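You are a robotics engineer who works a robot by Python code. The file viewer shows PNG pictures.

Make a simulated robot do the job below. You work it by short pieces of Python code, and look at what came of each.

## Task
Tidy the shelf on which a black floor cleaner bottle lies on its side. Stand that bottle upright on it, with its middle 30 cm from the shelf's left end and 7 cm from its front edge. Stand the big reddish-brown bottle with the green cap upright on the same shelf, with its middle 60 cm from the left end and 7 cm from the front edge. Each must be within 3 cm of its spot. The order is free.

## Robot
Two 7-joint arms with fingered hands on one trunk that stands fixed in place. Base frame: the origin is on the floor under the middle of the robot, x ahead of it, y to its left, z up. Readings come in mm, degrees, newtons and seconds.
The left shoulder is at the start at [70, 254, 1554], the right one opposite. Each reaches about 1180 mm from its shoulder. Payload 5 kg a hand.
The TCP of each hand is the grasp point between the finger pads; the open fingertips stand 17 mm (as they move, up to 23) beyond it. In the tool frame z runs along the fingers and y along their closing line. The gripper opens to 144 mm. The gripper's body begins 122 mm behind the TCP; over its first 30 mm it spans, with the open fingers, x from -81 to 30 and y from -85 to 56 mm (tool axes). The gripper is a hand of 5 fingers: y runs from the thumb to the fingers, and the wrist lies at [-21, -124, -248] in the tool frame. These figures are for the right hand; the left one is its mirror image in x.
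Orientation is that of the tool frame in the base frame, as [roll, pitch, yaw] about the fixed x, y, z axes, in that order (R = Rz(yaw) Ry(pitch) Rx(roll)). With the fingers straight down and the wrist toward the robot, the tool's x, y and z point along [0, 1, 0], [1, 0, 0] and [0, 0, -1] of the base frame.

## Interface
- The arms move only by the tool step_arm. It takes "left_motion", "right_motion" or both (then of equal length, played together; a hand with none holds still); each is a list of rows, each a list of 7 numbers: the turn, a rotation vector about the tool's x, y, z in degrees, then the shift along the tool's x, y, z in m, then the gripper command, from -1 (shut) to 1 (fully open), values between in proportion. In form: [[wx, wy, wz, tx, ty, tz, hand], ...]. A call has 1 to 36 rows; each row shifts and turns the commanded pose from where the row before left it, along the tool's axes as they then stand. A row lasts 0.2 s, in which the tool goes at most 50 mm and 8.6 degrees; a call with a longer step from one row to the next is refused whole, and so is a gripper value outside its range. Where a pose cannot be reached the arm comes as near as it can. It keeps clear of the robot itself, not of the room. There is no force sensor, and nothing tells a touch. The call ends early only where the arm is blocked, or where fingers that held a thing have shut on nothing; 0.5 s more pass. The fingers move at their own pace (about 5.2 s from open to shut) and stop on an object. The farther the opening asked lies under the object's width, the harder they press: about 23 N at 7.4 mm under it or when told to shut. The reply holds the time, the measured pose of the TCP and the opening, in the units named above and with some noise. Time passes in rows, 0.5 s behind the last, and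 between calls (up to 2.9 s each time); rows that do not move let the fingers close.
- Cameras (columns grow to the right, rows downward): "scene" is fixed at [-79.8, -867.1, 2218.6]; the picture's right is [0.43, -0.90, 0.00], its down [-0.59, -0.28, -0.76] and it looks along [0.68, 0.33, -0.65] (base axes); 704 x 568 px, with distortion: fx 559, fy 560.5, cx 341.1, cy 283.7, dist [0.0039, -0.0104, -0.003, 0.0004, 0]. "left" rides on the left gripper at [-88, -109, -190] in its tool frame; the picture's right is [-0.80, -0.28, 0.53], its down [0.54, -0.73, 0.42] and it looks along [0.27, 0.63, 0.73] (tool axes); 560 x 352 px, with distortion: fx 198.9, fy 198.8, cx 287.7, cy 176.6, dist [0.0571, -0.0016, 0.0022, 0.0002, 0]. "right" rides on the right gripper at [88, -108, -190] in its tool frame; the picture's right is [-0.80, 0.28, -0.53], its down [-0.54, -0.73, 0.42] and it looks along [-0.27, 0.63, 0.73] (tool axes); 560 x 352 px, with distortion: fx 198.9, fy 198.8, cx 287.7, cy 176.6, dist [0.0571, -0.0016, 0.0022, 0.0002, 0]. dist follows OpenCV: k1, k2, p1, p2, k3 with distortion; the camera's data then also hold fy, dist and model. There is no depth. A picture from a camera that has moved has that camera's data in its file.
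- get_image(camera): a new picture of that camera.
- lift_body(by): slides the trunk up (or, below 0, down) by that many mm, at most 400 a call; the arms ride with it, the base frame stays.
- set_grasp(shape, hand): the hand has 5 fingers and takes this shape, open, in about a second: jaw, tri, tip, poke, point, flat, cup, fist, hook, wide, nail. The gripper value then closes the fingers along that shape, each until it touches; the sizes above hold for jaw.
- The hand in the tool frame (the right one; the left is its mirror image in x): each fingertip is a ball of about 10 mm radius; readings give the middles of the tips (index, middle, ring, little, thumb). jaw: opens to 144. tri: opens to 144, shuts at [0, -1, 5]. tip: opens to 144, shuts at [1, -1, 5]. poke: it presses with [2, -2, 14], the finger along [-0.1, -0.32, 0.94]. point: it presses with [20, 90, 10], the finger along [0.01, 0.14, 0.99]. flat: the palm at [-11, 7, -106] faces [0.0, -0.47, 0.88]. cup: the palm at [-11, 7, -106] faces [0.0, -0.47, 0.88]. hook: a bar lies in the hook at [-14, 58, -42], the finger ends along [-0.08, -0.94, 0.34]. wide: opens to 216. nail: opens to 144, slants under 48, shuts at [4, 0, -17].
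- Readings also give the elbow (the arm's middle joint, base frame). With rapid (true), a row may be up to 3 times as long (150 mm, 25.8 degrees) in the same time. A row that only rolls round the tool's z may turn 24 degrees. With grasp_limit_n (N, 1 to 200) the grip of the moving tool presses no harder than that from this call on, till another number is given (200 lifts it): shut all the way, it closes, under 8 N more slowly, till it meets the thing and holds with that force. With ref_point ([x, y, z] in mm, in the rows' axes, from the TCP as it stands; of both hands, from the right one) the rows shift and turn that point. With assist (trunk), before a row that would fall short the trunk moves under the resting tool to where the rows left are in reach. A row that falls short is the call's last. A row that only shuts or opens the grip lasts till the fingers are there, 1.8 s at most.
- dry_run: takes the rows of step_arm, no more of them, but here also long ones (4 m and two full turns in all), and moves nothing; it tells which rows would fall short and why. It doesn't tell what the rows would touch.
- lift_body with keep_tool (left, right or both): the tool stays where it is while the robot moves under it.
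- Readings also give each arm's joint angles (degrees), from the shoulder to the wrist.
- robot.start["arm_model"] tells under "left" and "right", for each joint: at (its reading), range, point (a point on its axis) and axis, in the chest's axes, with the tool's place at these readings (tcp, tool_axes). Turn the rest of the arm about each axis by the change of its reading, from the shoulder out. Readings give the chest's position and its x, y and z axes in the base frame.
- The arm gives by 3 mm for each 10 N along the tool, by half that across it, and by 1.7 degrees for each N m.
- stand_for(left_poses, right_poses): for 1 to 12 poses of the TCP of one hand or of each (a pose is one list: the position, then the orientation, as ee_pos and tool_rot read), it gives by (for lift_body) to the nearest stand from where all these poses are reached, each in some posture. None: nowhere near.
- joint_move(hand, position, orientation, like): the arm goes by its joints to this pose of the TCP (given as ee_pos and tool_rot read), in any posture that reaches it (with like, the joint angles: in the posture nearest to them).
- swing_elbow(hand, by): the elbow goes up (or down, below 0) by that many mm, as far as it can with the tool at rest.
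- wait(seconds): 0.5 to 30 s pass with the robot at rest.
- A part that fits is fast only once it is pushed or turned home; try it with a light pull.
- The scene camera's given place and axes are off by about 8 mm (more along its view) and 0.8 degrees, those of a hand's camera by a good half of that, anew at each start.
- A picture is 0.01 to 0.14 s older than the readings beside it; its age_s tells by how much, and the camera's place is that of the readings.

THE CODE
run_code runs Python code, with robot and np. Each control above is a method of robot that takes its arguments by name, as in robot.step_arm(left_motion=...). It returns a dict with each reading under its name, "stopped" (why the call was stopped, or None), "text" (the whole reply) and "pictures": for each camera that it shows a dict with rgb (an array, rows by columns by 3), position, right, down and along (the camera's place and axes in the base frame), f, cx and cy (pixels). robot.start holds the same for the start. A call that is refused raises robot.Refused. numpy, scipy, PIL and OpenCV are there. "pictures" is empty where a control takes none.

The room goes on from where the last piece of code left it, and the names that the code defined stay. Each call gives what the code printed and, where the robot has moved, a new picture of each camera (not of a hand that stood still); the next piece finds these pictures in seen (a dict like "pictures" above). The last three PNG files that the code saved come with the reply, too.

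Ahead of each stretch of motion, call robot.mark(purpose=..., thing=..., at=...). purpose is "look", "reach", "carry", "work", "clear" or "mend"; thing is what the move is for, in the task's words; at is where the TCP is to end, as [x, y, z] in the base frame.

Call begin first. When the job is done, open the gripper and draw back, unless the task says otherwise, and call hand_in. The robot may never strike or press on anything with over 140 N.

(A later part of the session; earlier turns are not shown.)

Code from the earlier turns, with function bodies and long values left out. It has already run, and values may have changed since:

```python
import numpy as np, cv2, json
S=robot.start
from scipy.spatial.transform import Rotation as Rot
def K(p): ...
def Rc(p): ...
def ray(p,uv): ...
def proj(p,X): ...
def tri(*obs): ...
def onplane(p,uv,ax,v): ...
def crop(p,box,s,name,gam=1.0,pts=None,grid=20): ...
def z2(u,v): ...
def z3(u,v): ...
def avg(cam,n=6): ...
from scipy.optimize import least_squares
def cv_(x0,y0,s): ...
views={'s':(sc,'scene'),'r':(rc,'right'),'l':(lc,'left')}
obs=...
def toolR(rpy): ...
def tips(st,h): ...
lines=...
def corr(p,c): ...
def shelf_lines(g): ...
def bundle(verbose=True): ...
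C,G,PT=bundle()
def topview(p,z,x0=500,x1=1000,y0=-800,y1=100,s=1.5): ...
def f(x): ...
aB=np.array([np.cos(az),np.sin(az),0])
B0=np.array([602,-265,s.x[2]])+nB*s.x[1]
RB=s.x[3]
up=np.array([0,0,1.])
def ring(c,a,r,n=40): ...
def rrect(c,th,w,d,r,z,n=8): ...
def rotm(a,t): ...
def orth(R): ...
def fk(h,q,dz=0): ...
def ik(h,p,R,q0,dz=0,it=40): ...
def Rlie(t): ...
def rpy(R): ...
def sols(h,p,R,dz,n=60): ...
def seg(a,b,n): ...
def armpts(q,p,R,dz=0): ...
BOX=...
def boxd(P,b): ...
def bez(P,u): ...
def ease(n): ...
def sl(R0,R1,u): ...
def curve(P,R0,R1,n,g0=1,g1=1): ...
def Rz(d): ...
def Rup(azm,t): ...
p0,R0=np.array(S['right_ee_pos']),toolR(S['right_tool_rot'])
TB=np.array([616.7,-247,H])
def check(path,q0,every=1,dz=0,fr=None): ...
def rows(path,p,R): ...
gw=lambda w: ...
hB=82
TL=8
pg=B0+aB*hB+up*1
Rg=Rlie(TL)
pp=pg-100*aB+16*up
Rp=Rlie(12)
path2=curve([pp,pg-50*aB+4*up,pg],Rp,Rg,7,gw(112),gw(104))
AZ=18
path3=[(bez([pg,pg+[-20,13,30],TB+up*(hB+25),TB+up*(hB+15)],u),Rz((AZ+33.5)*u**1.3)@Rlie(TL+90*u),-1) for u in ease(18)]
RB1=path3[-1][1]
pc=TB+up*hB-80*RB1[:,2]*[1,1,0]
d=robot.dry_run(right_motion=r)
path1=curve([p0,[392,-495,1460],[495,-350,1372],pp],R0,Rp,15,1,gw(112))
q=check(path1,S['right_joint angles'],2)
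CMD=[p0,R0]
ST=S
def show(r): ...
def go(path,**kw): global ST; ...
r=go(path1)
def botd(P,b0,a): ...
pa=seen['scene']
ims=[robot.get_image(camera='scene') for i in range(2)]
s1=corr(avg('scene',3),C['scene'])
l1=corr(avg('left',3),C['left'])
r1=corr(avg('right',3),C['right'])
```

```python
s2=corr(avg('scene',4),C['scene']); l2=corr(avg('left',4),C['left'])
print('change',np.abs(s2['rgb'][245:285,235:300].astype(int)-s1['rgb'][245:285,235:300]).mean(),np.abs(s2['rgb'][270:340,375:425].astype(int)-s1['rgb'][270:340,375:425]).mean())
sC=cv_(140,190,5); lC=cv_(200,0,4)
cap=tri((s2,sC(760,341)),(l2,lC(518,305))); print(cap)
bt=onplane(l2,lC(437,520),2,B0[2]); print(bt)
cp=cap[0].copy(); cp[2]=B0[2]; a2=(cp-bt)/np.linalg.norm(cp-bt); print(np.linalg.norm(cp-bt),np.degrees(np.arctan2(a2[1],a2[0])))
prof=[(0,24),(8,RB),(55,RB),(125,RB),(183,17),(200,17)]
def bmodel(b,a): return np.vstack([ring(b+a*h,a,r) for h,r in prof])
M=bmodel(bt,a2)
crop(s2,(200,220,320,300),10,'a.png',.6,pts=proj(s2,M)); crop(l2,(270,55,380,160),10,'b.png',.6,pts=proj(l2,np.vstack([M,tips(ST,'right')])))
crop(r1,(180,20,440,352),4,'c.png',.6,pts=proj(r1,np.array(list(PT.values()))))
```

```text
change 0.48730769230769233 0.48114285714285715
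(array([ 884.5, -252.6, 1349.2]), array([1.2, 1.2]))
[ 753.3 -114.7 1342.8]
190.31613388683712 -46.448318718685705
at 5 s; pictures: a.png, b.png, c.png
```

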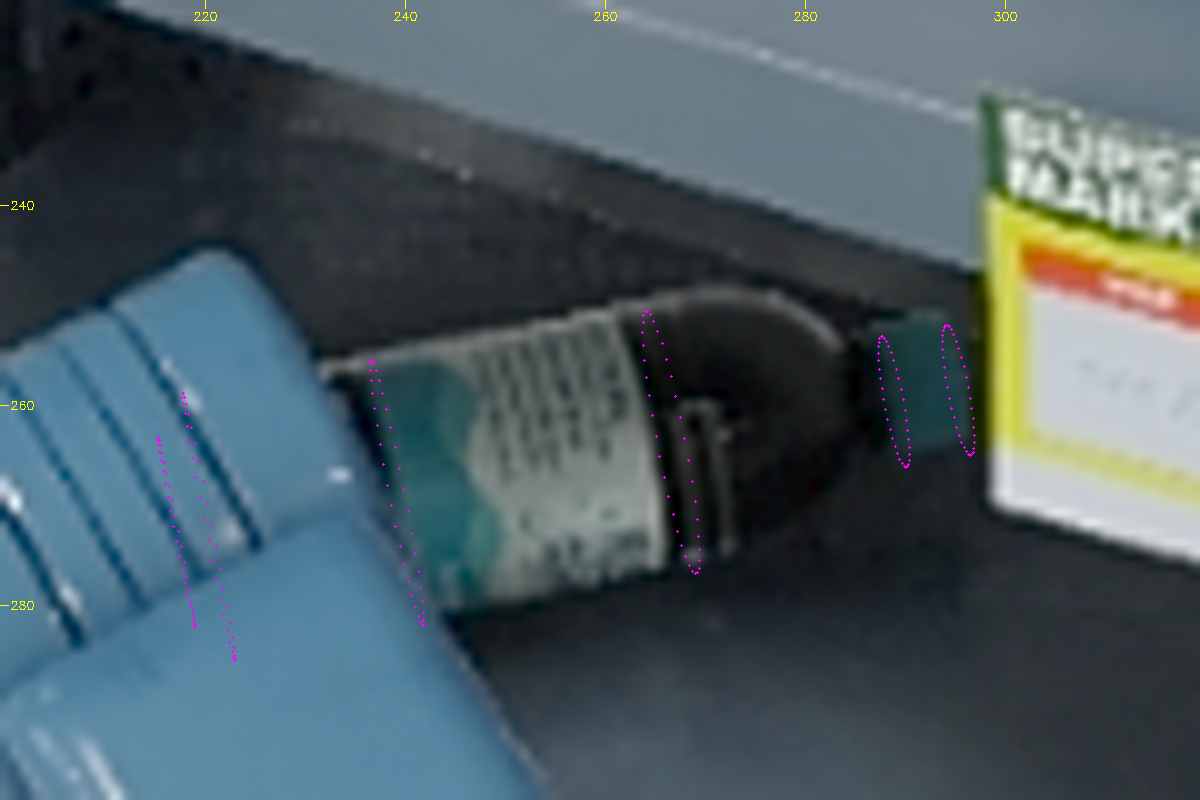

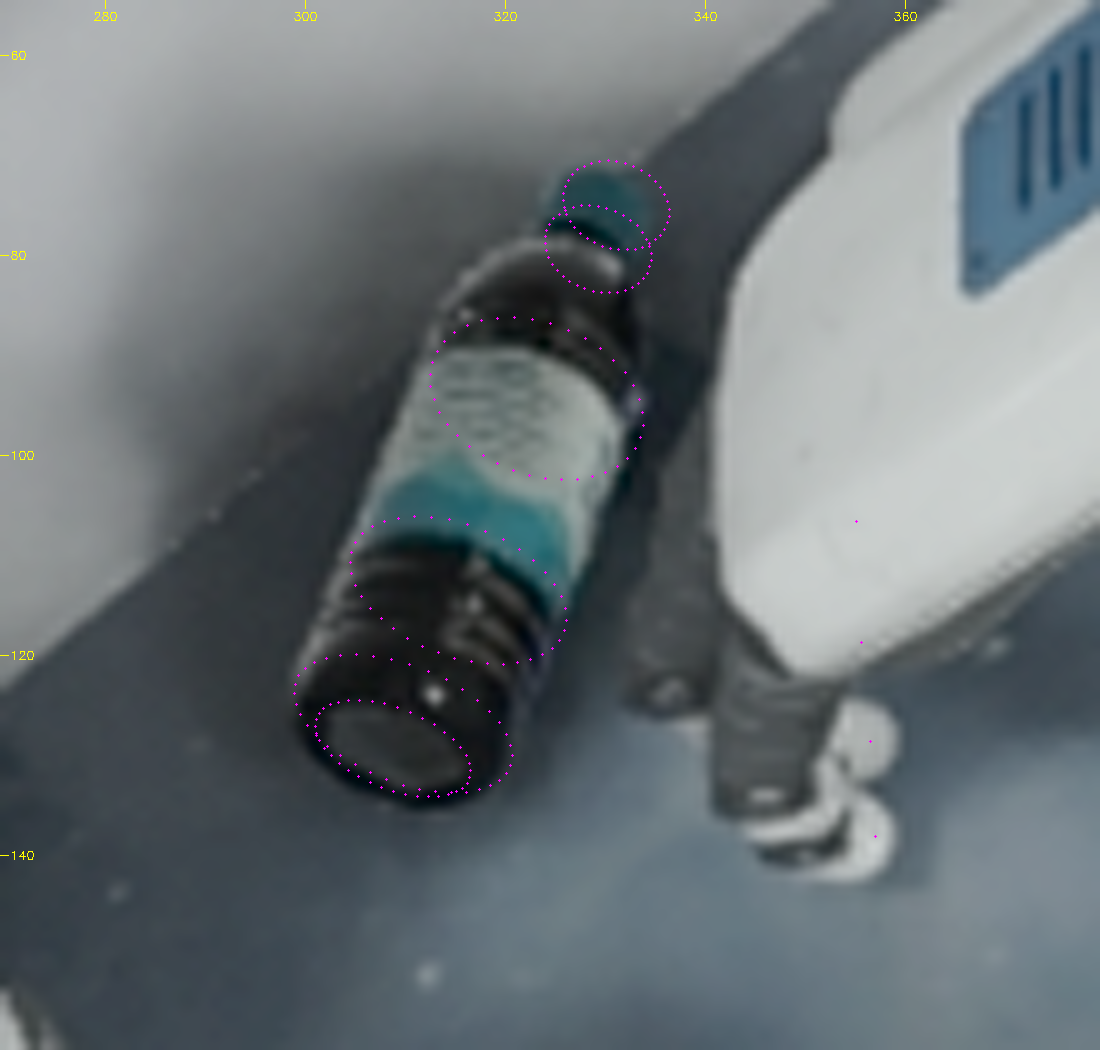

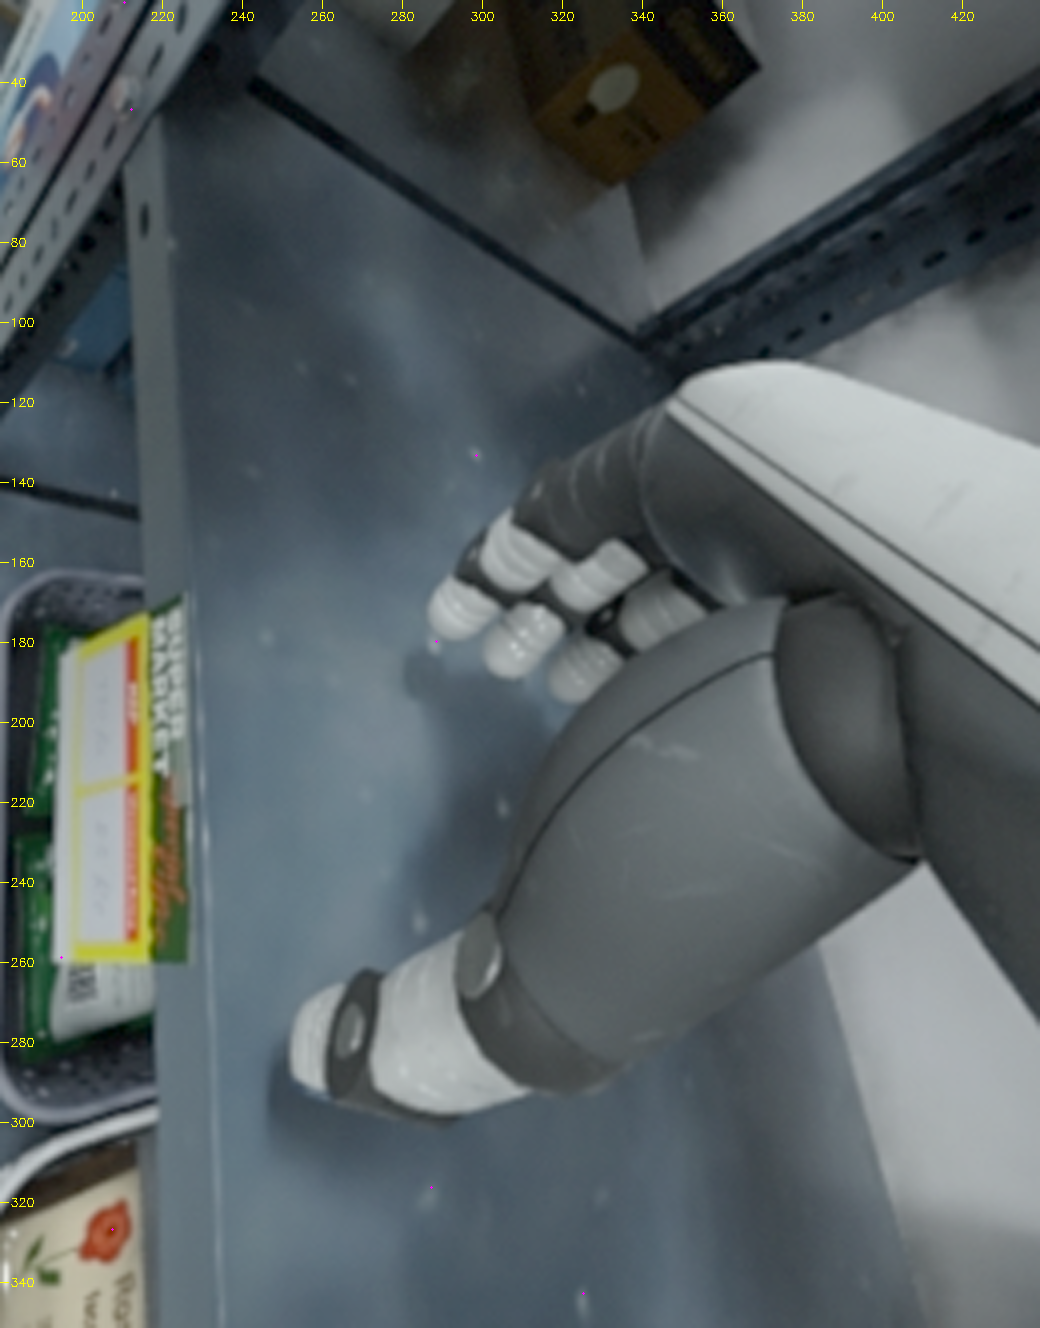

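```python
rD=cv_(180,20,4); sD=cv_(200,220,10); lD=cv_(270,55,10)
views['r1']=(avg('right',2),'right'); views['l1']=(avg('left',2),'left')
obs['J']['r1']=rD(476,454); obs['A']['r1']=rD(435,645); obs['rose1']['r1']=rD(110,1230); obs['bolt']['r1']=rD(123,103)
obs['J']['l1']=lD(428,974); obs['rose1']['l1']=lC(978,590); obs['rose2']['l1']=lC(1160,487)
lines['front']+=[('r1',rD(205,830)),('r1',rD(221,1250)),('r1',rD(171,240))]
lines['left']+=[('r1',rD(248,91)),('r1',rD(640,350))]
lines['back']+=[('r1',rD(820,945)),('r1',rD(920,1320))]
C,G,PT=bundle(); H,XF=G[0],G[1]
V={k:corr(p,C[c]) for k,(p,c) in views.items()}
s2=corr(avg('scene',3),C['scene']); l2=V['l1']
sil=[(s2,sD(365,352)),(s2,sD(615,301)),(s2,sD(440,614)),(s2,sD(668,569)),(l2,lD(343,553)),(l2,lD(420,365)),(l2,lD(566,605)),(l2,lD(632,445)),(l2,lD(296,680))]
def f(x):
    az=np.radians(x[0]); a=np.array([np.cos(az),np.sin(az),0]); c=np.array([x[1],x[2],H+33.6]); r=[]
    for v,uv in sil:
        o,d=ray(v,uv); m=np.cross(a,d); m/=np.linalg.norm(m); r.append(abs(m@(c-o))-33.8)
    r+=list((proj(l2,c)[0]-lD(393,750))*3)+list((proj(s2,c+a*191)[0]-sD(920,381))*2.6)
    return r
s=least_squares(f,[-45,753,-114]); print(s.x,np.array(s.fun))
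AZB=s.x[0]; aB=Rz(AZB)@[1,0,0]; nB=np.cross(up,aB); B0=np.array([s.x[1],s.x[2],H+33.6])
def fingers(g):
    w=(g+1)*36+10; L=[]
    for x,z in [(9,6),(-16,6),(-39,1),(-60,-18)]:
        for p in np.vstack([seg([x,w,z],[x,w+14,z-42],5),seg([x,w+14,z-42],[x,62,-98],4)]): L.append([*p,11.5])
    for p,rr in zip(np.vstack([seg([0,-w-1,4],[0,-w-8,-45],5),seg([0,-w-8,-45],[8,-50,-130],5)]),np.linspace(11,25,10)): L.append([*p,rr])
    return np.array(L)
BRN=np.array([815,-574,H]); 
def brownd(P,c,th=-15):
    L=(P-c)@Rz(th); d=np.abs(L[:,:2])-[8,24]; e=np.linalg.norm(np.maximum(d,0),axis=1)-20; return np.hypot(np.maximum(e,0),np.maximum(L[:,2]-270,0))+np.minimum(e,0)
def checkb(path,b0,a,c):
    out=[]
    for p,R,g in path:
        F=np.vstack([fingers(g),[88,-108,-190,30]]);P=F[:,:3]@R.T+p
        out.append((int((botd(P,b0,a)-F[:,3]).min()),int((brownd(P,c)-F[:,3]).min()),int((P[:-1,2]-F[:-1,3]).min()-H)))
    print('black,brown,shelf',out)
BOX['wall']=([950,-1200,0],[1000,200,2200])
def Rroll(ro,t=0): return rotm(aB,np.radians(ro))@Rlie(t)
print(Rroll(20)[:,1])
RO=3; pg=B0+aB*hB+up*1; Rg=Rroll(RO)
pp=pg-14*nB+52*up; Rp=Rroll(24)
pA=curve([CMD[0],CMD[0]+[50,10,45],pp-60*nB+8*up,pp],CMD[1],Rp,12,gw(112),gw(116))
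pB=curve([pp,pg+20*up-3*nB,pg],Rp,Rg,7,gw(116),gw(108))
q=check(pA,ST['right_joint angles']); q=check(pB,q); checkb(pA+pB,B0,aB,BRN)
print(robot.dry_run(right_motion=rows(pA+pB,*CMD))['text'])
```

```text
{'scene': array([ 5.14, -6.45,  2.61,  0.45, -0.69, -0.68]), 'right': array([-0.29,  2.68,  2.39, -0.33,  0.43, -0.2 ]), 'left': array([ 3.84, -0.67,  1.8 , -0.33,  0.2 ,  0.55])} 
 [ 1312.48   544.34   942.79    48.57 -1116.09  1711.78  1682.46     0.13] 
 [2.45 1.45 2.59 2.58 3.22 2.05 2.06 0.2 ] 44.25998511548541 [('fronts', np.float64(-3.1)), ('frontr', np.float64(-2.2)), ('ubots', np.float64(-2.5))]
[ -44.7  748.4 -116.7] [ 0.5  1.  -0.6  0.   0.4 -0.2 -0.8  1.4 -0.5 -0.5  0.2  0.4 -0.1]
[0.7 0.7 0.3]
0 [ 592 -253 1364] [ 64  69 -52 131  80 -68   0] Ez 1489  wrist-upper:21 hand-shelf:33
1 [ 604 -251 1372] [ 64  68 -51 130  80 -67   0] Ez 1489  wrist-upper:14 hand-shelf:40
2 [ 624 -247 1381] [ 64  67 -51 127  81 -66   0] Ez 1486  wrist-upper:10 fore-tag:39
3 [ 646 -243 1389] [ 64  66 -50 124  81 -64   0] Ez 1482  wrist-upper:10 fore-tag:28
4 [ 670 -238 1395] [ 64  64 -50 121  81 -62   0] Ez 1477  wrist-upper:12 fore-tag:24
5 [ 694 -231 1399] [ 64  62 -50 118  81 -60  -1] Ez 1470  wrist-upper:16 fore-tag:21
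6 [ 719 -224 1401] [ 64  60 -50 115  81 -58  -1] Ez 1463  fore-tag:17 wrist-upper:22
7 [ 742 -216 1402] [ 63  58 -50 112  81 -56  -1] Ez 1456  fore-tag:24 wrist-upper:30
8 [ 763 -207 1402] [ 63  56 -49 110  80 -54  -1] Ez 1448  fore-tag:34 wrist-upper:40
9 [ 782 -196 1401] [ 62  55 -49 108  79 -52   0] Ez 1440  hand-shelf:41 fore-tag:47
10 [ 792 -188 1399] [ 62  54 -49 107  78 -50   0] Ez 1435  hand-shelf:38 hand-wall:39
11 [ 796 -184 1399] [ 62  53 -49 106  78 -49   0] Ez 1432  hand-wall:35 hand-shelf:36
0 [ 797 -183 1394] [ 62  52 -50 106  78 -50   0] Ez 1433  hand-wall:33 hand-shelf:34
1 [ 799 -181 1386] [ 63  51 -51 104  77 -53   0] Ez 1435  hand-wall:29 hand-shelf:30
2 [ 802 -179 1375] [ 65  49 -53 102  77 -57   0] Ez 1439  hand-wall:24 hand-shelf:25
3 [ 804 -177 1364] [ 67  47 -54 100  77 -61   1] Ez 1444  hand-wall:19 hand-shelf:21
4 [ 805 -175 1355] [ 69  46 -56  98  77 -65   1] Ez 1449  hand-wall:16 hand-shelf:18
5 [ 806 -174 1349] [ 70  44 -57  97  77 -68   1] Ez 1453  hand-wall:14 hand-shelf:17
6 [ 806 -174 1347] [ 71  44 -58  96  77 -69   1] Ez 1454  hand-wall:13 hand-shelf:16
black,brown,shelf [(91, 316, 33), (85, 312, 41), (73, 302, 48), (59, 290, 53), (47, 279, 56), (35, 270, 57), (27, 263, 57), (25, 260, 55), (28, 260, 52), (35, 264, 48), (39, 266, 45), (33, 268, 43), (31, 270, 41), (28, 274, 36), (25, 279, 29), (21, 282, 24), (19, 285, 19), (18, 287, 17), (18, 288, 16)]
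every row is in reach
right fingertips at the last pose, as now bent (base frame): [[847.0, -122.0, 1348.0], [864.0, -139.0, 1349.0], [880.0, -154.0, 1354.0], [891.0, -172.0, 1373.0], [759.0, -222.0, 1342.0]]
at 5 s; pictures: scene
```

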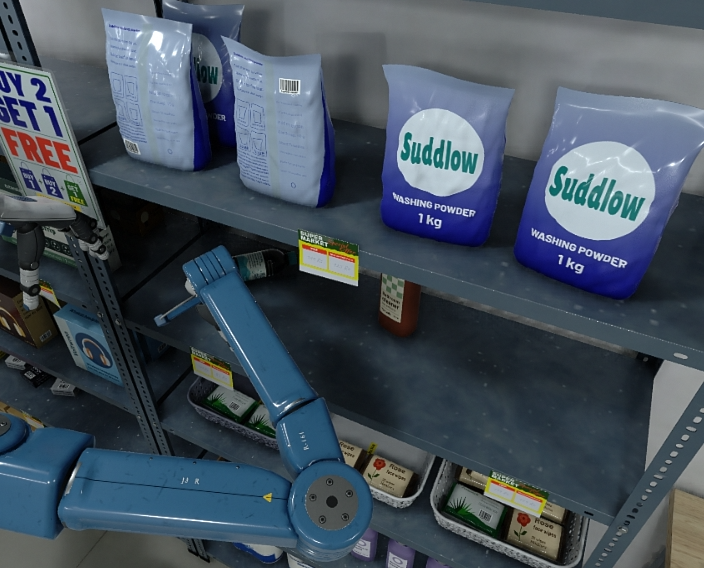

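```python
BOX['shelf']=([543,-1121,1283],[945,50,H]); BOX['upper']=([543,-1121,1682],[945,52,1712]); BOX['wall']=([943,-1200,0],[1000,200,2200]); BOX['tag2']=([538,-292,1210],[545,-180,H])
pp=pg-14*nB+50*up; Rp=Rroll(26)
pA=curve([CMD[0],CMD[0]+[45,30,5],pp-70*nB+12*up,pp],CMD[1],Rp,12,gw(112),gw(116))
pB=curve([pp,pg+20*up-3*nB,pg],Rp,Rg,7,gw(116),gw(108))
q=check(pA,ST['right_joint angles']); q=check(pB,q,3); checkb(pA+pB,B0,aB,BRN)
print(robot.dry_run(right_motion=rows(pA+pB,*CMD))['text'])
```

```text
0 [ 591 -251 1360] [ 64  69 -52 131  79 -68   0] Ez 1488  wrist-upper:23 hand-shelf:27
1 [ 602 -246 1362] [ 63  68 -52 130  79 -66   0] Ez 1485  wrist-upper:24 hand-shelf:27
2 [ 621 -240 1366] [ 63  67 -51 128  79 -64   0] Ez 1481  wrist-upper:26 hand-shelf:27
3 [ 642 -235 1372] [ 63  66 -51 125  79 -62   0] Ez 1476  wrist-upper:28 hand-shelf:28
4 [ 666 -231 1378] [ 62  65 -51 123  79 -60   0] Ez 1471  wrist-upper:30 hand-shelf:31
5 [ 690 -227 1384] [ 62  63 -50 119  80 -58   0] Ez 1465  fore-tag:30 wrist-upper:33
6 [ 714 -222 1390] [ 62  61 -50 116  80 -56  -1] Ez 1460  fore-tag:30 hand-shelf:35
7 [ 738 -215 1395] [ 62  59 -49 113  80 -54  -1] Ez 1453  fore-tag:33 hand-shelf:36
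8 [ 760 -207 1398] [ 62  58 -49 111  80 -51  -1] Ez 1446  hand-shelf:36 fore-tag:37
9 [ 780 -197 1399] [ 61  56 -49 109  79 -49  -1] Ez 1438  hand-shelf:34 hand-wall:45
10 [ 791 -189 1398] [ 61  54 -49 107  79 -47   0] Ez 1432  hand-shelf:31 hand-wall:34
11 [ 796 -184 1397] [ 60  54 -49 107  78 -46   0] Ez 1428  hand-shelf:29 hand-wall:29
0 [ 797 -183 1393] [ 61  53 -50 106  78 -48   0] Ez 1430  hand-shelf:27 hand-wall:27
3 [ 804 -177 1364] [ 67  48 -54 101  77 -60   1] Ez 1443  hand-wall:13 hand-shelf:16
6 [ 806 -174 1347] [ 71  44 -58  96  77 -69   1] Ez 1455  hand-wall:6 hand-shelf:13
black,brown,shelf [(89, 318, 29), (80, 317, 31), (65, 309, 33), (50, 298, 35), (36, 287, 38), (26, 276, 41), (19, 267, 44), (19, 262, 46), (25, 261, 46), (34, 262, 44), (38, 264, 41), (31, 267, 39), (29, 268, 37), (27, 272, 33), (24, 278, 27), (21, 281, 23), (19, 284, 19), (18, 286, 17), (18, 288, 16)]
every row is in reach
right fingertips at the last pose, as now bent (base frame): [[846.0, -121.0, 1348.0], [863.0, -138.0, 1349.0], [880.0, -154.0, 1354.0], [891.0, -172.0, 1373.0], [759.0, -222.0, 1343.0]]
at 5 s; pictures: scene
```

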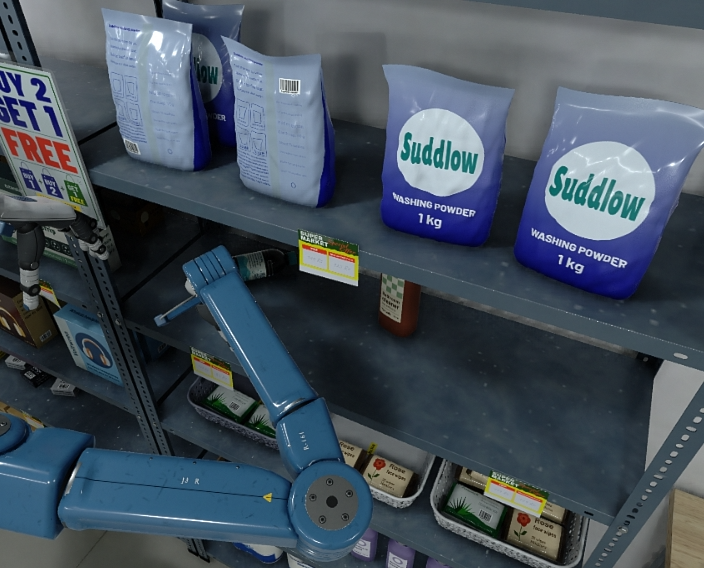

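```python
robot.mark(purpose='mend',thing='black floor cleaner bottle',at=[float(x) for x in pg])
r=go(pA)
def look(n=3): return corr(avg('scene',n),C['scene']),corr(avg('right',n),C['right']),corr(avg('left',n),C['left'])
s3,r3,l3=look()
M=bmodel(B0,aB)
crop(r3,(200,120,420,330),5,'a.png',.6,pts=proj(r3,M)); crop(l3,(240,10,440,190),6,'b.png',.6,pts=proj(l3,M))
```

```text
None t 7.4 pos [796.6, -184.3, 1400.4] rot [153.9, 0.0, 135.5] w 115.9
q [60.7, 54.6, -49.1, 107.9, 78.5, -46.8, -0.4] E [334.6, -620.3, 1429.4] chest [7.4, -2.8, 1552.6] tips [[8.1, 68.4, 5.6], [-16.7, 67.9, 4.6], [-38.5, 68.7, 0.1], [-61.0, 68.8, -20.7], [0.2, -69.3, 4.5]]
err [-0.3  0.1  3.3] [ 0.1 -0.1  0.2]
at 7 s; pictures: scene, right, a.png, b.png
```

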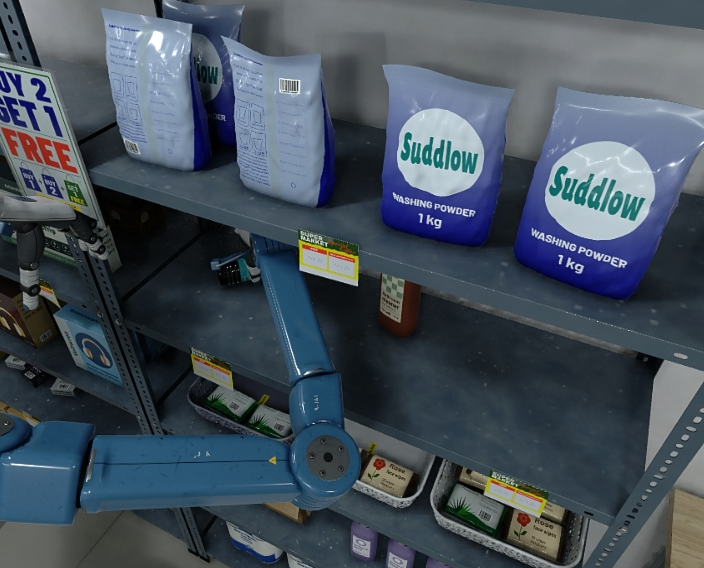

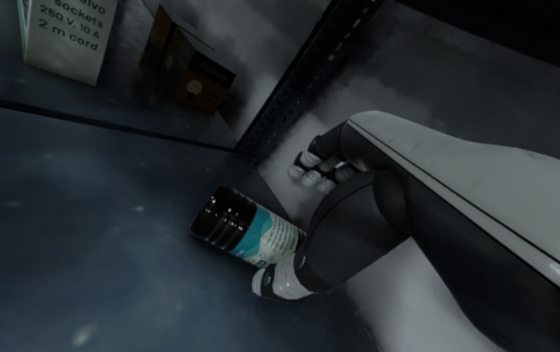

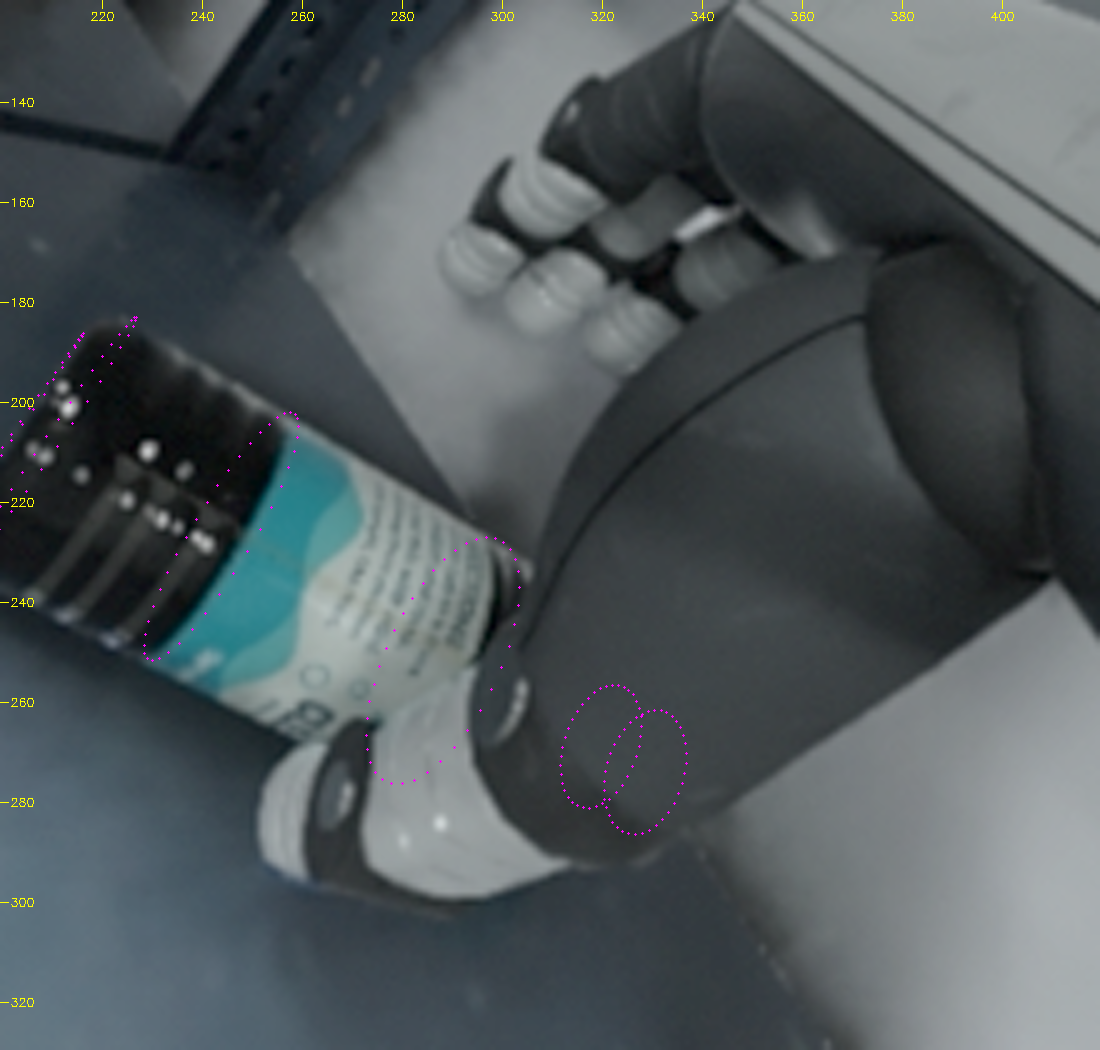

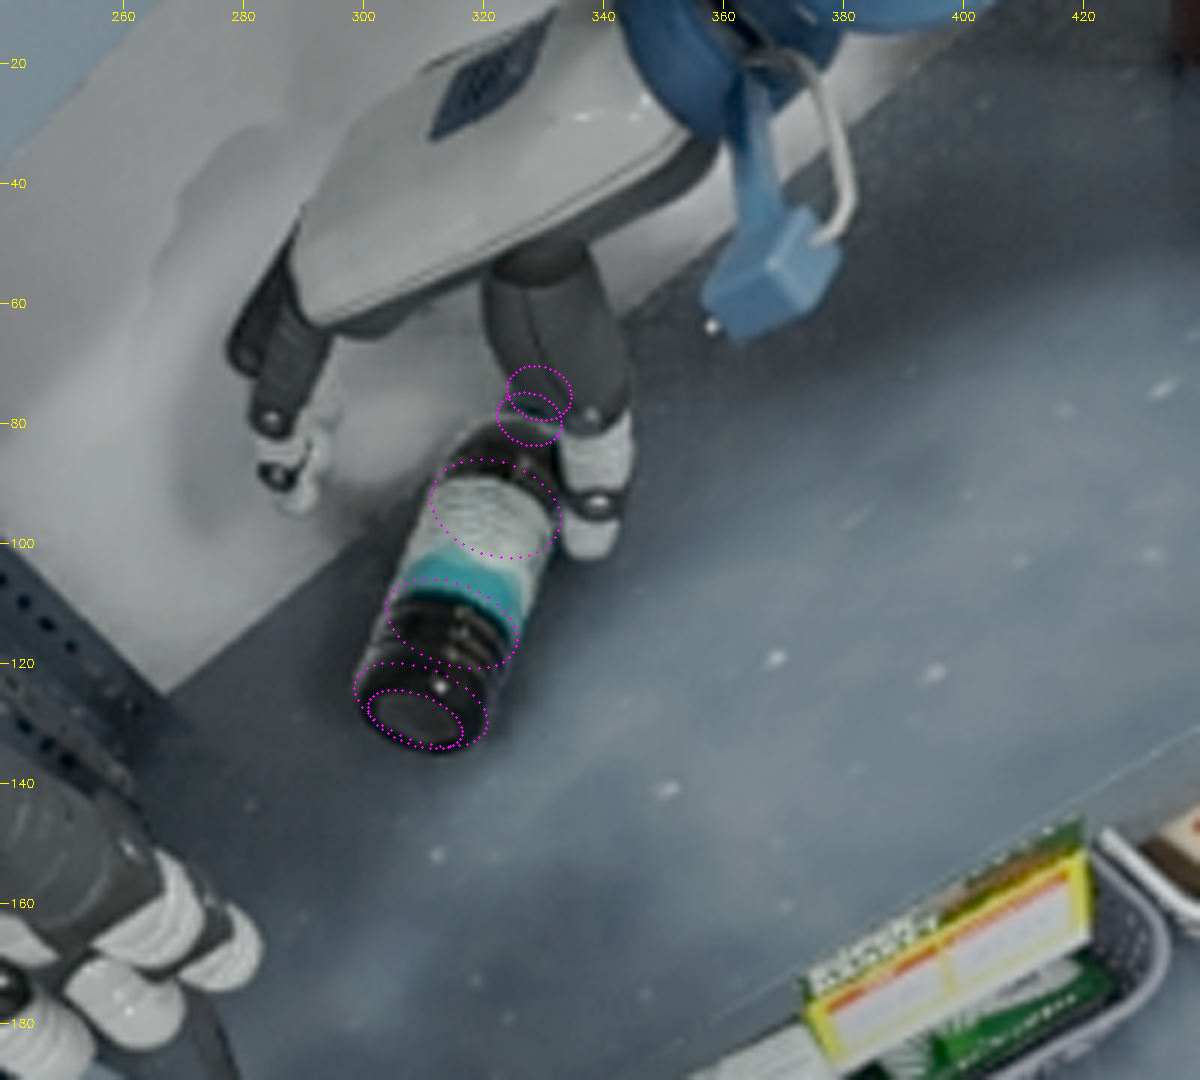

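```python
pg=B0+aB*hB-up*3.0
pB=curve([pp,pg+20*up-3*nB,pg],Rp,Rg,7,gw(116),gw(100))
checkb(pB,B0,aB,BRN)
robot.mark(purpose='reach',thing='black floor cleaner bottle',at=[float(x) for x in pg])
r=go(pB+[(pg,Rg,-1)])
s3,r3,l3=look()
crop(r3,(200,120,420,330),5,'a.png',.6,pts=proj(r3,M)); crop(l3,(240,10,440,190),6,'b.png',.6,pts=proj(l3,M))
```

```text
black,brown,shelf [(29, 268, 37), (26, 272, 32), (23, 278, 25), (18, 283, 20), (16, 286, 15), (15, 288, 13), (14, 290, 12)]
None t 11.4 pos [806.2, -173.7, 1345.8] rot [176.7, 0.3, 135.5] w 56.9
q [70.7, 44.6, -57.9, 97.6, 76.6, -69.0, 1.4] E [408.8, -561.6, 1450.2] chest [7.9, -2.3, 1552.6] tips [[8.9, 39.6, 5.4], [-16.3, 39.3, 6.3], [-39.0, 39.2, 0.1], [-60.1, 37.0, -17.1], [0.9, -41.1, 4.1]]
err [-0.5  0.7  2.7] [ 0.  -0.4  0.2]
at 11 s; pictures: scene, right, a.png, b.png
```

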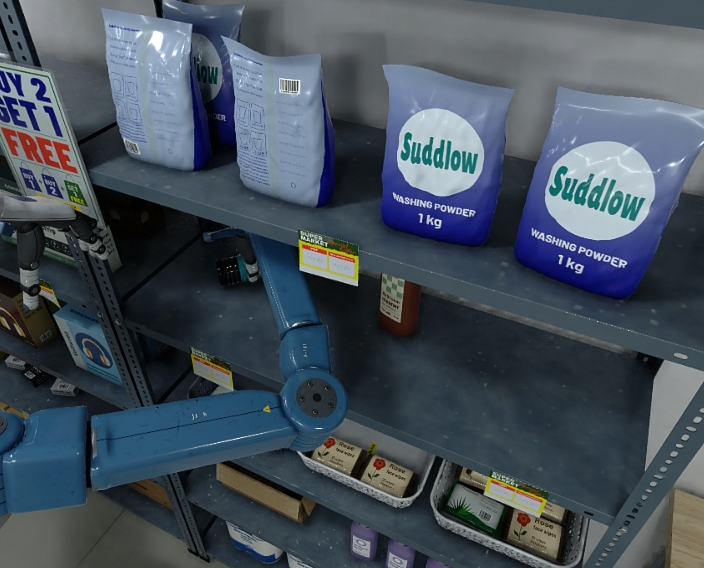

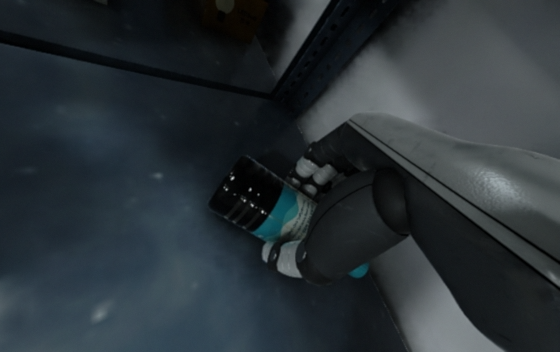

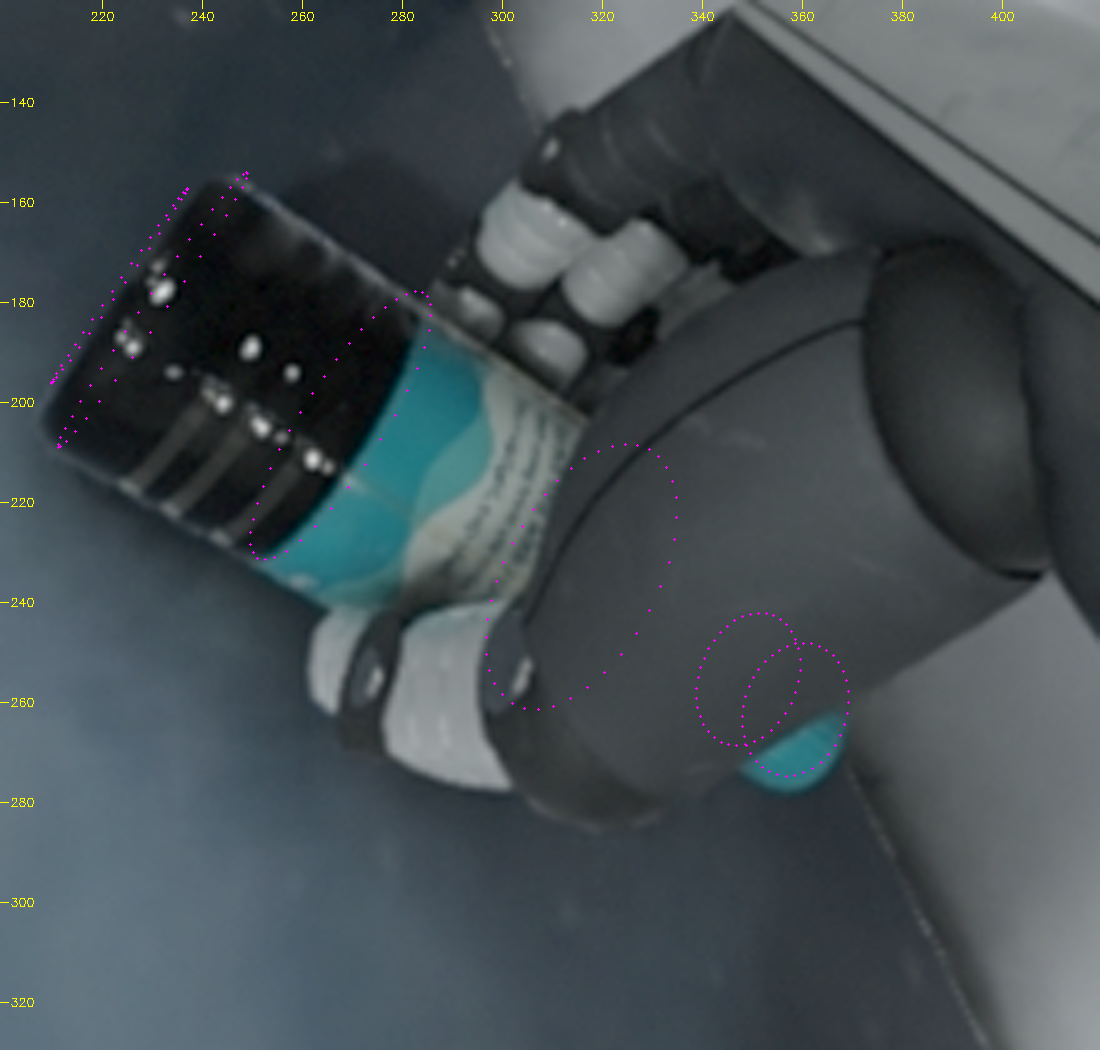

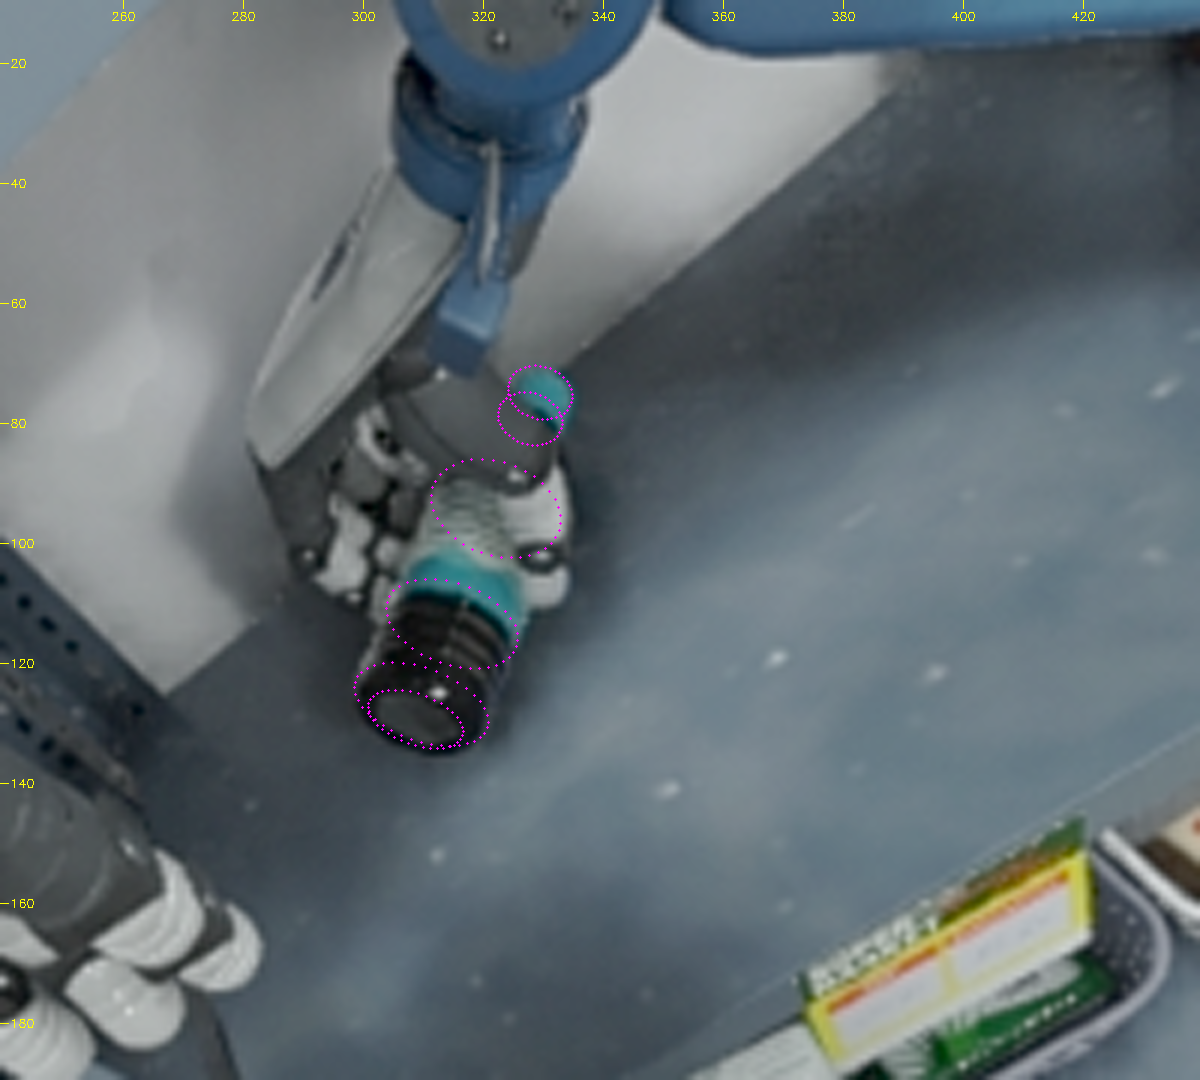

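```python
def spot(dl,df=70):
    return Rz(G[7])@np.array([G[1]+df,G[3]-dl,G[0]])
TB=spot(300); TR=spot(600); print(TB,TR)
BT=bmodel(np.array([hB,0,0.]),np.array([-1.,0,0]))
def carry(AZ,pw,n=20):
    e=TB+up*(hB+14)
    return [(bez([pg,pg+[-22,-4,28],e+[50,5,8],e],u),Rz((AZ-AZB)*u**pw)@Rlie(90*u)@rotm([-1,0,0],np.radians(RO*(1-u))),-1) for u in ease(n)]
for AZ,pw in [(18,1.3),(12,1.5)]:
    pC=carry(AZ,pw); q=check(pC,ST['right_joint angles'],2)
    print([ (int((BT@R.T+p)[:,2].min()-H),int(943-(BT@R.T+p)[:,0].max())) for p,R,g in pC])
    RB1=pC[-1][1]; pc=TB+up*hB-75*RB1[:,2]
    q=check(curve([TB+up*hB,pc],RB1,RB1,4),q,3)
    print(robot.dry_run(right_motion=rows(pC,*CMD))['text'][:100])
```

```text
[ 614.9 -250.1 1312.5] [ 615.6 -550.1 1312.5]
0 [ 805 -174 1344] [ 70  44 -58  97  75 -69   1] Ez 1453  hand-wall:8 hand-shelf:10
2 [ 795 -177 1352] [ 71  45 -59 102  70 -69   0] Ez 1461  hand-shelf:17 hand-wall:22
4 [ 779 -185 1363] [ 72  48 -61 109  65 -69  -3] Ez 1468  wrist-upper:24 hand-shelf:27
6 [ 758 -194 1374] [ 72  52 -61 117  60 -66  -7] Ez 1472  wrist-upper:24 hand-shelf:34
8 [ 734 -205 1384] [ 70  57 -61 124  55 -62 -13] Ez 1475  wrist-upper:31 hand-shelf:40
10 [ 708 -217 1393] [ 67  64 -61 131  50 -53 -19] Ez 1479  hand-shelf:46 wrist-upper:52
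12 [ 681 -229 1401] [ 63  72 -61 137  45 -41 -25] Ez 1490  hand-shelf:52 wrist-upper:93
14 [ 656 -238 1406] [ 57  80 -62 139  37 -23 -29] Ez 1510  hand-shelf:57 hand-lhand:88
16 [ 633 -246 1409] [ 41  87 -53 139   7  -4 -11] Ez 1529  hand-shelf:60 cam-shelf:70
18 [ 617 -249 1408] [-17  80   3 136  -9   9  -6] Ez 1467  cam-shelf:50 hand-shelf:61
19 [ 614 -250 1408] [-18  78   4 135 -10  12  -7] Ez 1454  cam-shelf:45 hand-shelf:61
[(-3, 41), (-4, 43), (-5, 48), (-6, 54), (-5, 62), (-5, 72), (-4, 84), (-3, 98), (-1, 113), (0, 130), (2, 148), (4, 167), (5, 187), (7, 208), (8, 229), (10, 251), (11, 268), (13, 281), (13, 290), (13, 294)]
0 [ 603 -253 1394] [-24  76   9 135 -11  13  -8] Ez 1444  hand-shelf:47 hand-tag2:49
3 [ 543 -273 1394] [-51  70  35 140 -16  17  -5] Ez 1443  hand-tag2:50 hand-shelf:50
every row is in reach
right fingertips at the last pose, as now bent (base frame): [[607.0, -211.0, 
0 [ 805 -174 1344] [ 70  44 -58  97  75 -69   1] Ez 1453  hand-wall:8 hand-shelf:10
2 [ 795 -177 1352] [ 72  45 -60 103  69 -69   1] Ez 1462  hand-shelf:17 hand-wall:22
4 [ 779 -185 1363] [ 72  47 -61 110  62 -70   0] Ez 1469  wrist-upper:23 hand-shelf:27
6 [ 758 -194 1374] [ 72  51 -62 117  56 -69  -2] Ez 1474  wrist-upper:22 hand-shelf:34
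8 [ 734 -205 1384] [ 71  56 -63 125  50 -66  -6] Ez 1477  wrist-upper:30 hand-shelf:40
10 [ 708 -217 1393] [ 69  62 -63 132  44 -59 -11] Ez 1480  hand-shelf:46 wrist-upper:55
12 [ 681 -229 1401] [ 65  69 -63 138  37 -48 -15] Ez 1487  hand-shelf:52 hand-lhand:93
14 [ 656 -238 1406] [ 58  78 -63 142  25 -33 -16] Ez 1502  hand-shelf:57 hand-lhand:83
16 [ 633 -246 1409] [ 47  86 -60 142  -1 -15  -1] Ez 1523  hand-shelf:60 hand-lhand:79
18 [ 617 -249 1408] [ 31  89 -51 139 -85 -11  71] Ez 1540  hand-shelf:61 cam-shelf:64
19 [ 614 -250 1408] [ 31  90 -51 138 -99 -13  83] Ez 1542  cam-shelf:60 hand-shelf:61
[(-3, 41), (-4, 44), (-5, 49), (-6, 56), (-5, 65), (-5, 75), (-4, 87), (-3, 101), (-1, 116), (0, 132), (2, 150), (4, 169), (5, 188), (7, 209), (8, 230), (10, 251), (11, 268), (13, 281), (13, 290), (13, 294)]
0 [ 602 -252 1394] [  29   91  -53  139 -100  -16   83] Ez 1549  hand-shelf:47 hand-tag2:51
3 [ 541 -265 1394] [  26  101  -57  144 -103  -26   83] Ez 1618 FAIL hand-shelf:48 hand-tag2:51
every row is in reach
right fingertips at the last pose, as now bent (base frame): [[612.0, -210.0,
at 11 s; pictures: scene
```

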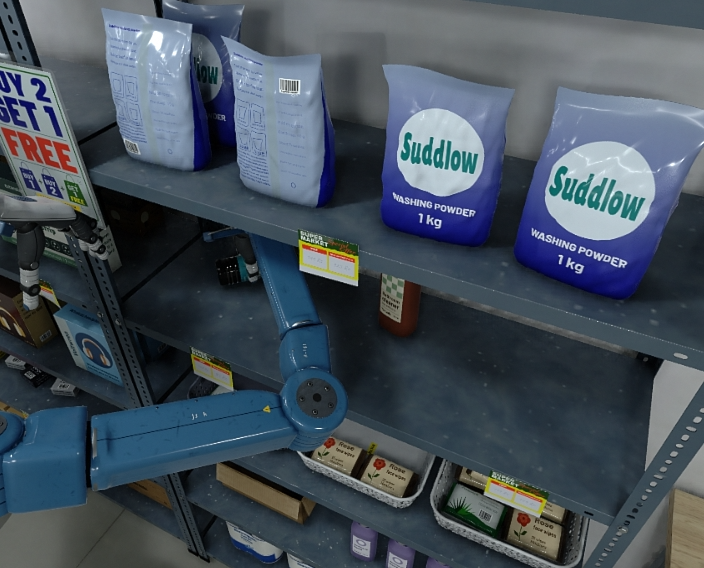

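```python
def carry(AZ,roe,pw=1.0,n=22,pr=1.0):
    out=[];U=ease(n)
    for i,u in enumerate(U):
        ro=RO+(roe-RO)*(1-(1-u)**pr)
        R=Rz((AZ-AZB-roe)*u**1.3)@Rlie(90*u**pw)@rotm([-1,0,0],np.radians(ro))
        p=pg+(TB-pg)*u; cl=-3+18*(1-np.exp(-(i+1)/2.0))
        p[2]=H+cl-(BT@R.T)[:,2].min(); out.append((p,R,-1))
    return out
def summ(path,q0):
    q=np.array(q0,float);Q=[q];best={}
    for p,R,g in path:
        q,e=ik('right',p+[-5,3,2],R,q);Q.append(q);A=armpts(q,p,R)
        if e>1e-3: best['FAIL']=-1
        for a,P in A.items():
            for n,b in BOX.items(): best[a+'-'+n]=min(best.get(a+'-'+n,999),int(boxd(P,b)))
    Q=np.array(Q);dQ=np.abs(np.diff(Q,axis=0))
    print(' end',Q[-1].astype(int),'tot',int(dQ.sum()),'maxstep',int(dQ.max()),'J4max',int(Q[:,3].max()),'minJ6',int(np.abs(Q[:,5]).min()),{k:v for k,v in best.items() if v<40})
    return q
for a in [(18,63),(24,69),(30,75),(24,45,1.,22,2.),(24,69,1.2),(30,60,1.1,22,1.5),(34,70,1.1,22,1.3)]:
    print(a);pC=carry(*a);RB1=pC[-1][1]; pc=TB+up*hB-75*RB1[:,2]; summ(pC+curve([TB+up*hB,pc],RB1,RB1,4),ST['right_joint angles'])
```

```text
(18, 63)
 end [-40  63  28 140 -40  22  17] tot 542 maxstep 13 J4max 140 minJ6 2 {'hand-shelf': 16, 'hand-wall': 10, 'wrist-upper': 32}
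(24, 69)
 end [-42  67  31 136 -25  29   4] tot 526 maxstep 11 J4max 136 minJ6 0 {'hand-shelf': 16, 'hand-wall': 10, 'cam-shelf': 29, 'wrist-upper': 34}
(30, 75)
 end [-45  72  33 131 -14  36  -4] tot 537 maxstep 18 J4max 134 minJ6 1 {'hand-shelf': 16, 'hand-wall': 10, 'cam-shelf': 11, 'wrist-upper': 36}
(24, 45, 1.0, 22, 2.0)
 end [  85  100 -108  136   17   27  -36] tot 461 maxstep 20 J4max 136 minJ6 0 {'hand-shelf': 16, 'hand-wall': 10, 'cam-shelf': 29, 'wrist-upper': 39}
(24, 69, 1.2)
 end [-45  68  32 136 -21  28   1] tot 522 maxstep 12 J4max 136 minJ6 0 {'hand-shelf': 15, 'hand-wall': 10, 'cam-shelf': 29}
(30, 60, 1.1, 22, 1.5)
 end [ 68  98 -91 131  14  36 -32] tot 405 maxstep 11 J4max 131 minJ6 1 {'hand-shelf': 15, 'hand-wall': 10, 'cam-shelf': 11}
(34, 70, 1.1, 22, 1.3)
 end [ 43  97 -67 127  15  42 -33] tot 384 maxstep 6 J4max 129 minJ6 3 {'hand-shelf': 15, 'hand-wall': 10, 'cam-shelf': -2}
at 11 s; pictures: none, as the robot has not moved
```

```python
AZ=25; pC=carry(AZ,58,1.1,22,1.45); RB1=pC[-1][1]; pc=TB+up*hB-75*RB1[:,2]
summ(pC+curve([TB+up*hB,pc],RB1,RB1,4),ST['right_joint angles'])
q=np.array(ST['right_joint angles']);mb=999
for p,R,g in pC:
    q,e=ik('right',p+[-5,3,2],R,q); mb=min(mb,brownd(np.vstack(list(armpts(q,p,R).values())+[BT@R.T+p]),BRN).min())
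d=robot.dry_run(right_motion=rows(pC,*CMD)); print(mb,d['text'][:30])
assert mb>40 and 'every row is in reach' in d['text']
robot.mark(purpose='carry',thing='black floor cleaner bottle',at=[float(x) for x in TB+up*hB])
r=go(pC)
def meas(): return np.array(ST['right_ee_pos']),toolR(ST['right_tool_rot'])
s4,r4,l4=look(); p,R=meas(); M=BT@R.T+p
crop(r4,(180,120,400,330),5,'a.png',.6,pts=proj(r4,M)); crop(l4,(300,0,500,180),6,'b.png',.6,pts=proj(l4,M)); crop(s4,(160,230,340,380),6,'c.png',.6,pts=proj(s4,M))
```

```text
end [ 27 101 -56 135  35  33 -54] tot 392 maxstep 6 J4max 135 minJ6 0 {'hand-shelf': 15, 'hand-wall': 10, 'cam-shelf': 26}
169.789187478842 every row is in reach
right fi
None t 16.2 pos [615.1, -249.5, 1412.8] rot [23.1, 89.6, 48.2] w 56.3
q [36.3, 89.9, -53.9, 130.9, 21.0, 23.7, -35.5] E [103.3, -719.8, 1541.5] chest [6.8, -4.1, 1552.0] tips [[8.9, 39.6, 5.4], [-16.3, 39.3, 6.3], [-38.5, 37.8, -0.2], [-59.9, 33.5, -16.8], [1.4, -41.9, 4.1]]
err [0.2 0.6 3.3] [ 0.3 -0.3  0.1]
at 16 s; pictures: scene, right, a.png, b.png, c.png
```

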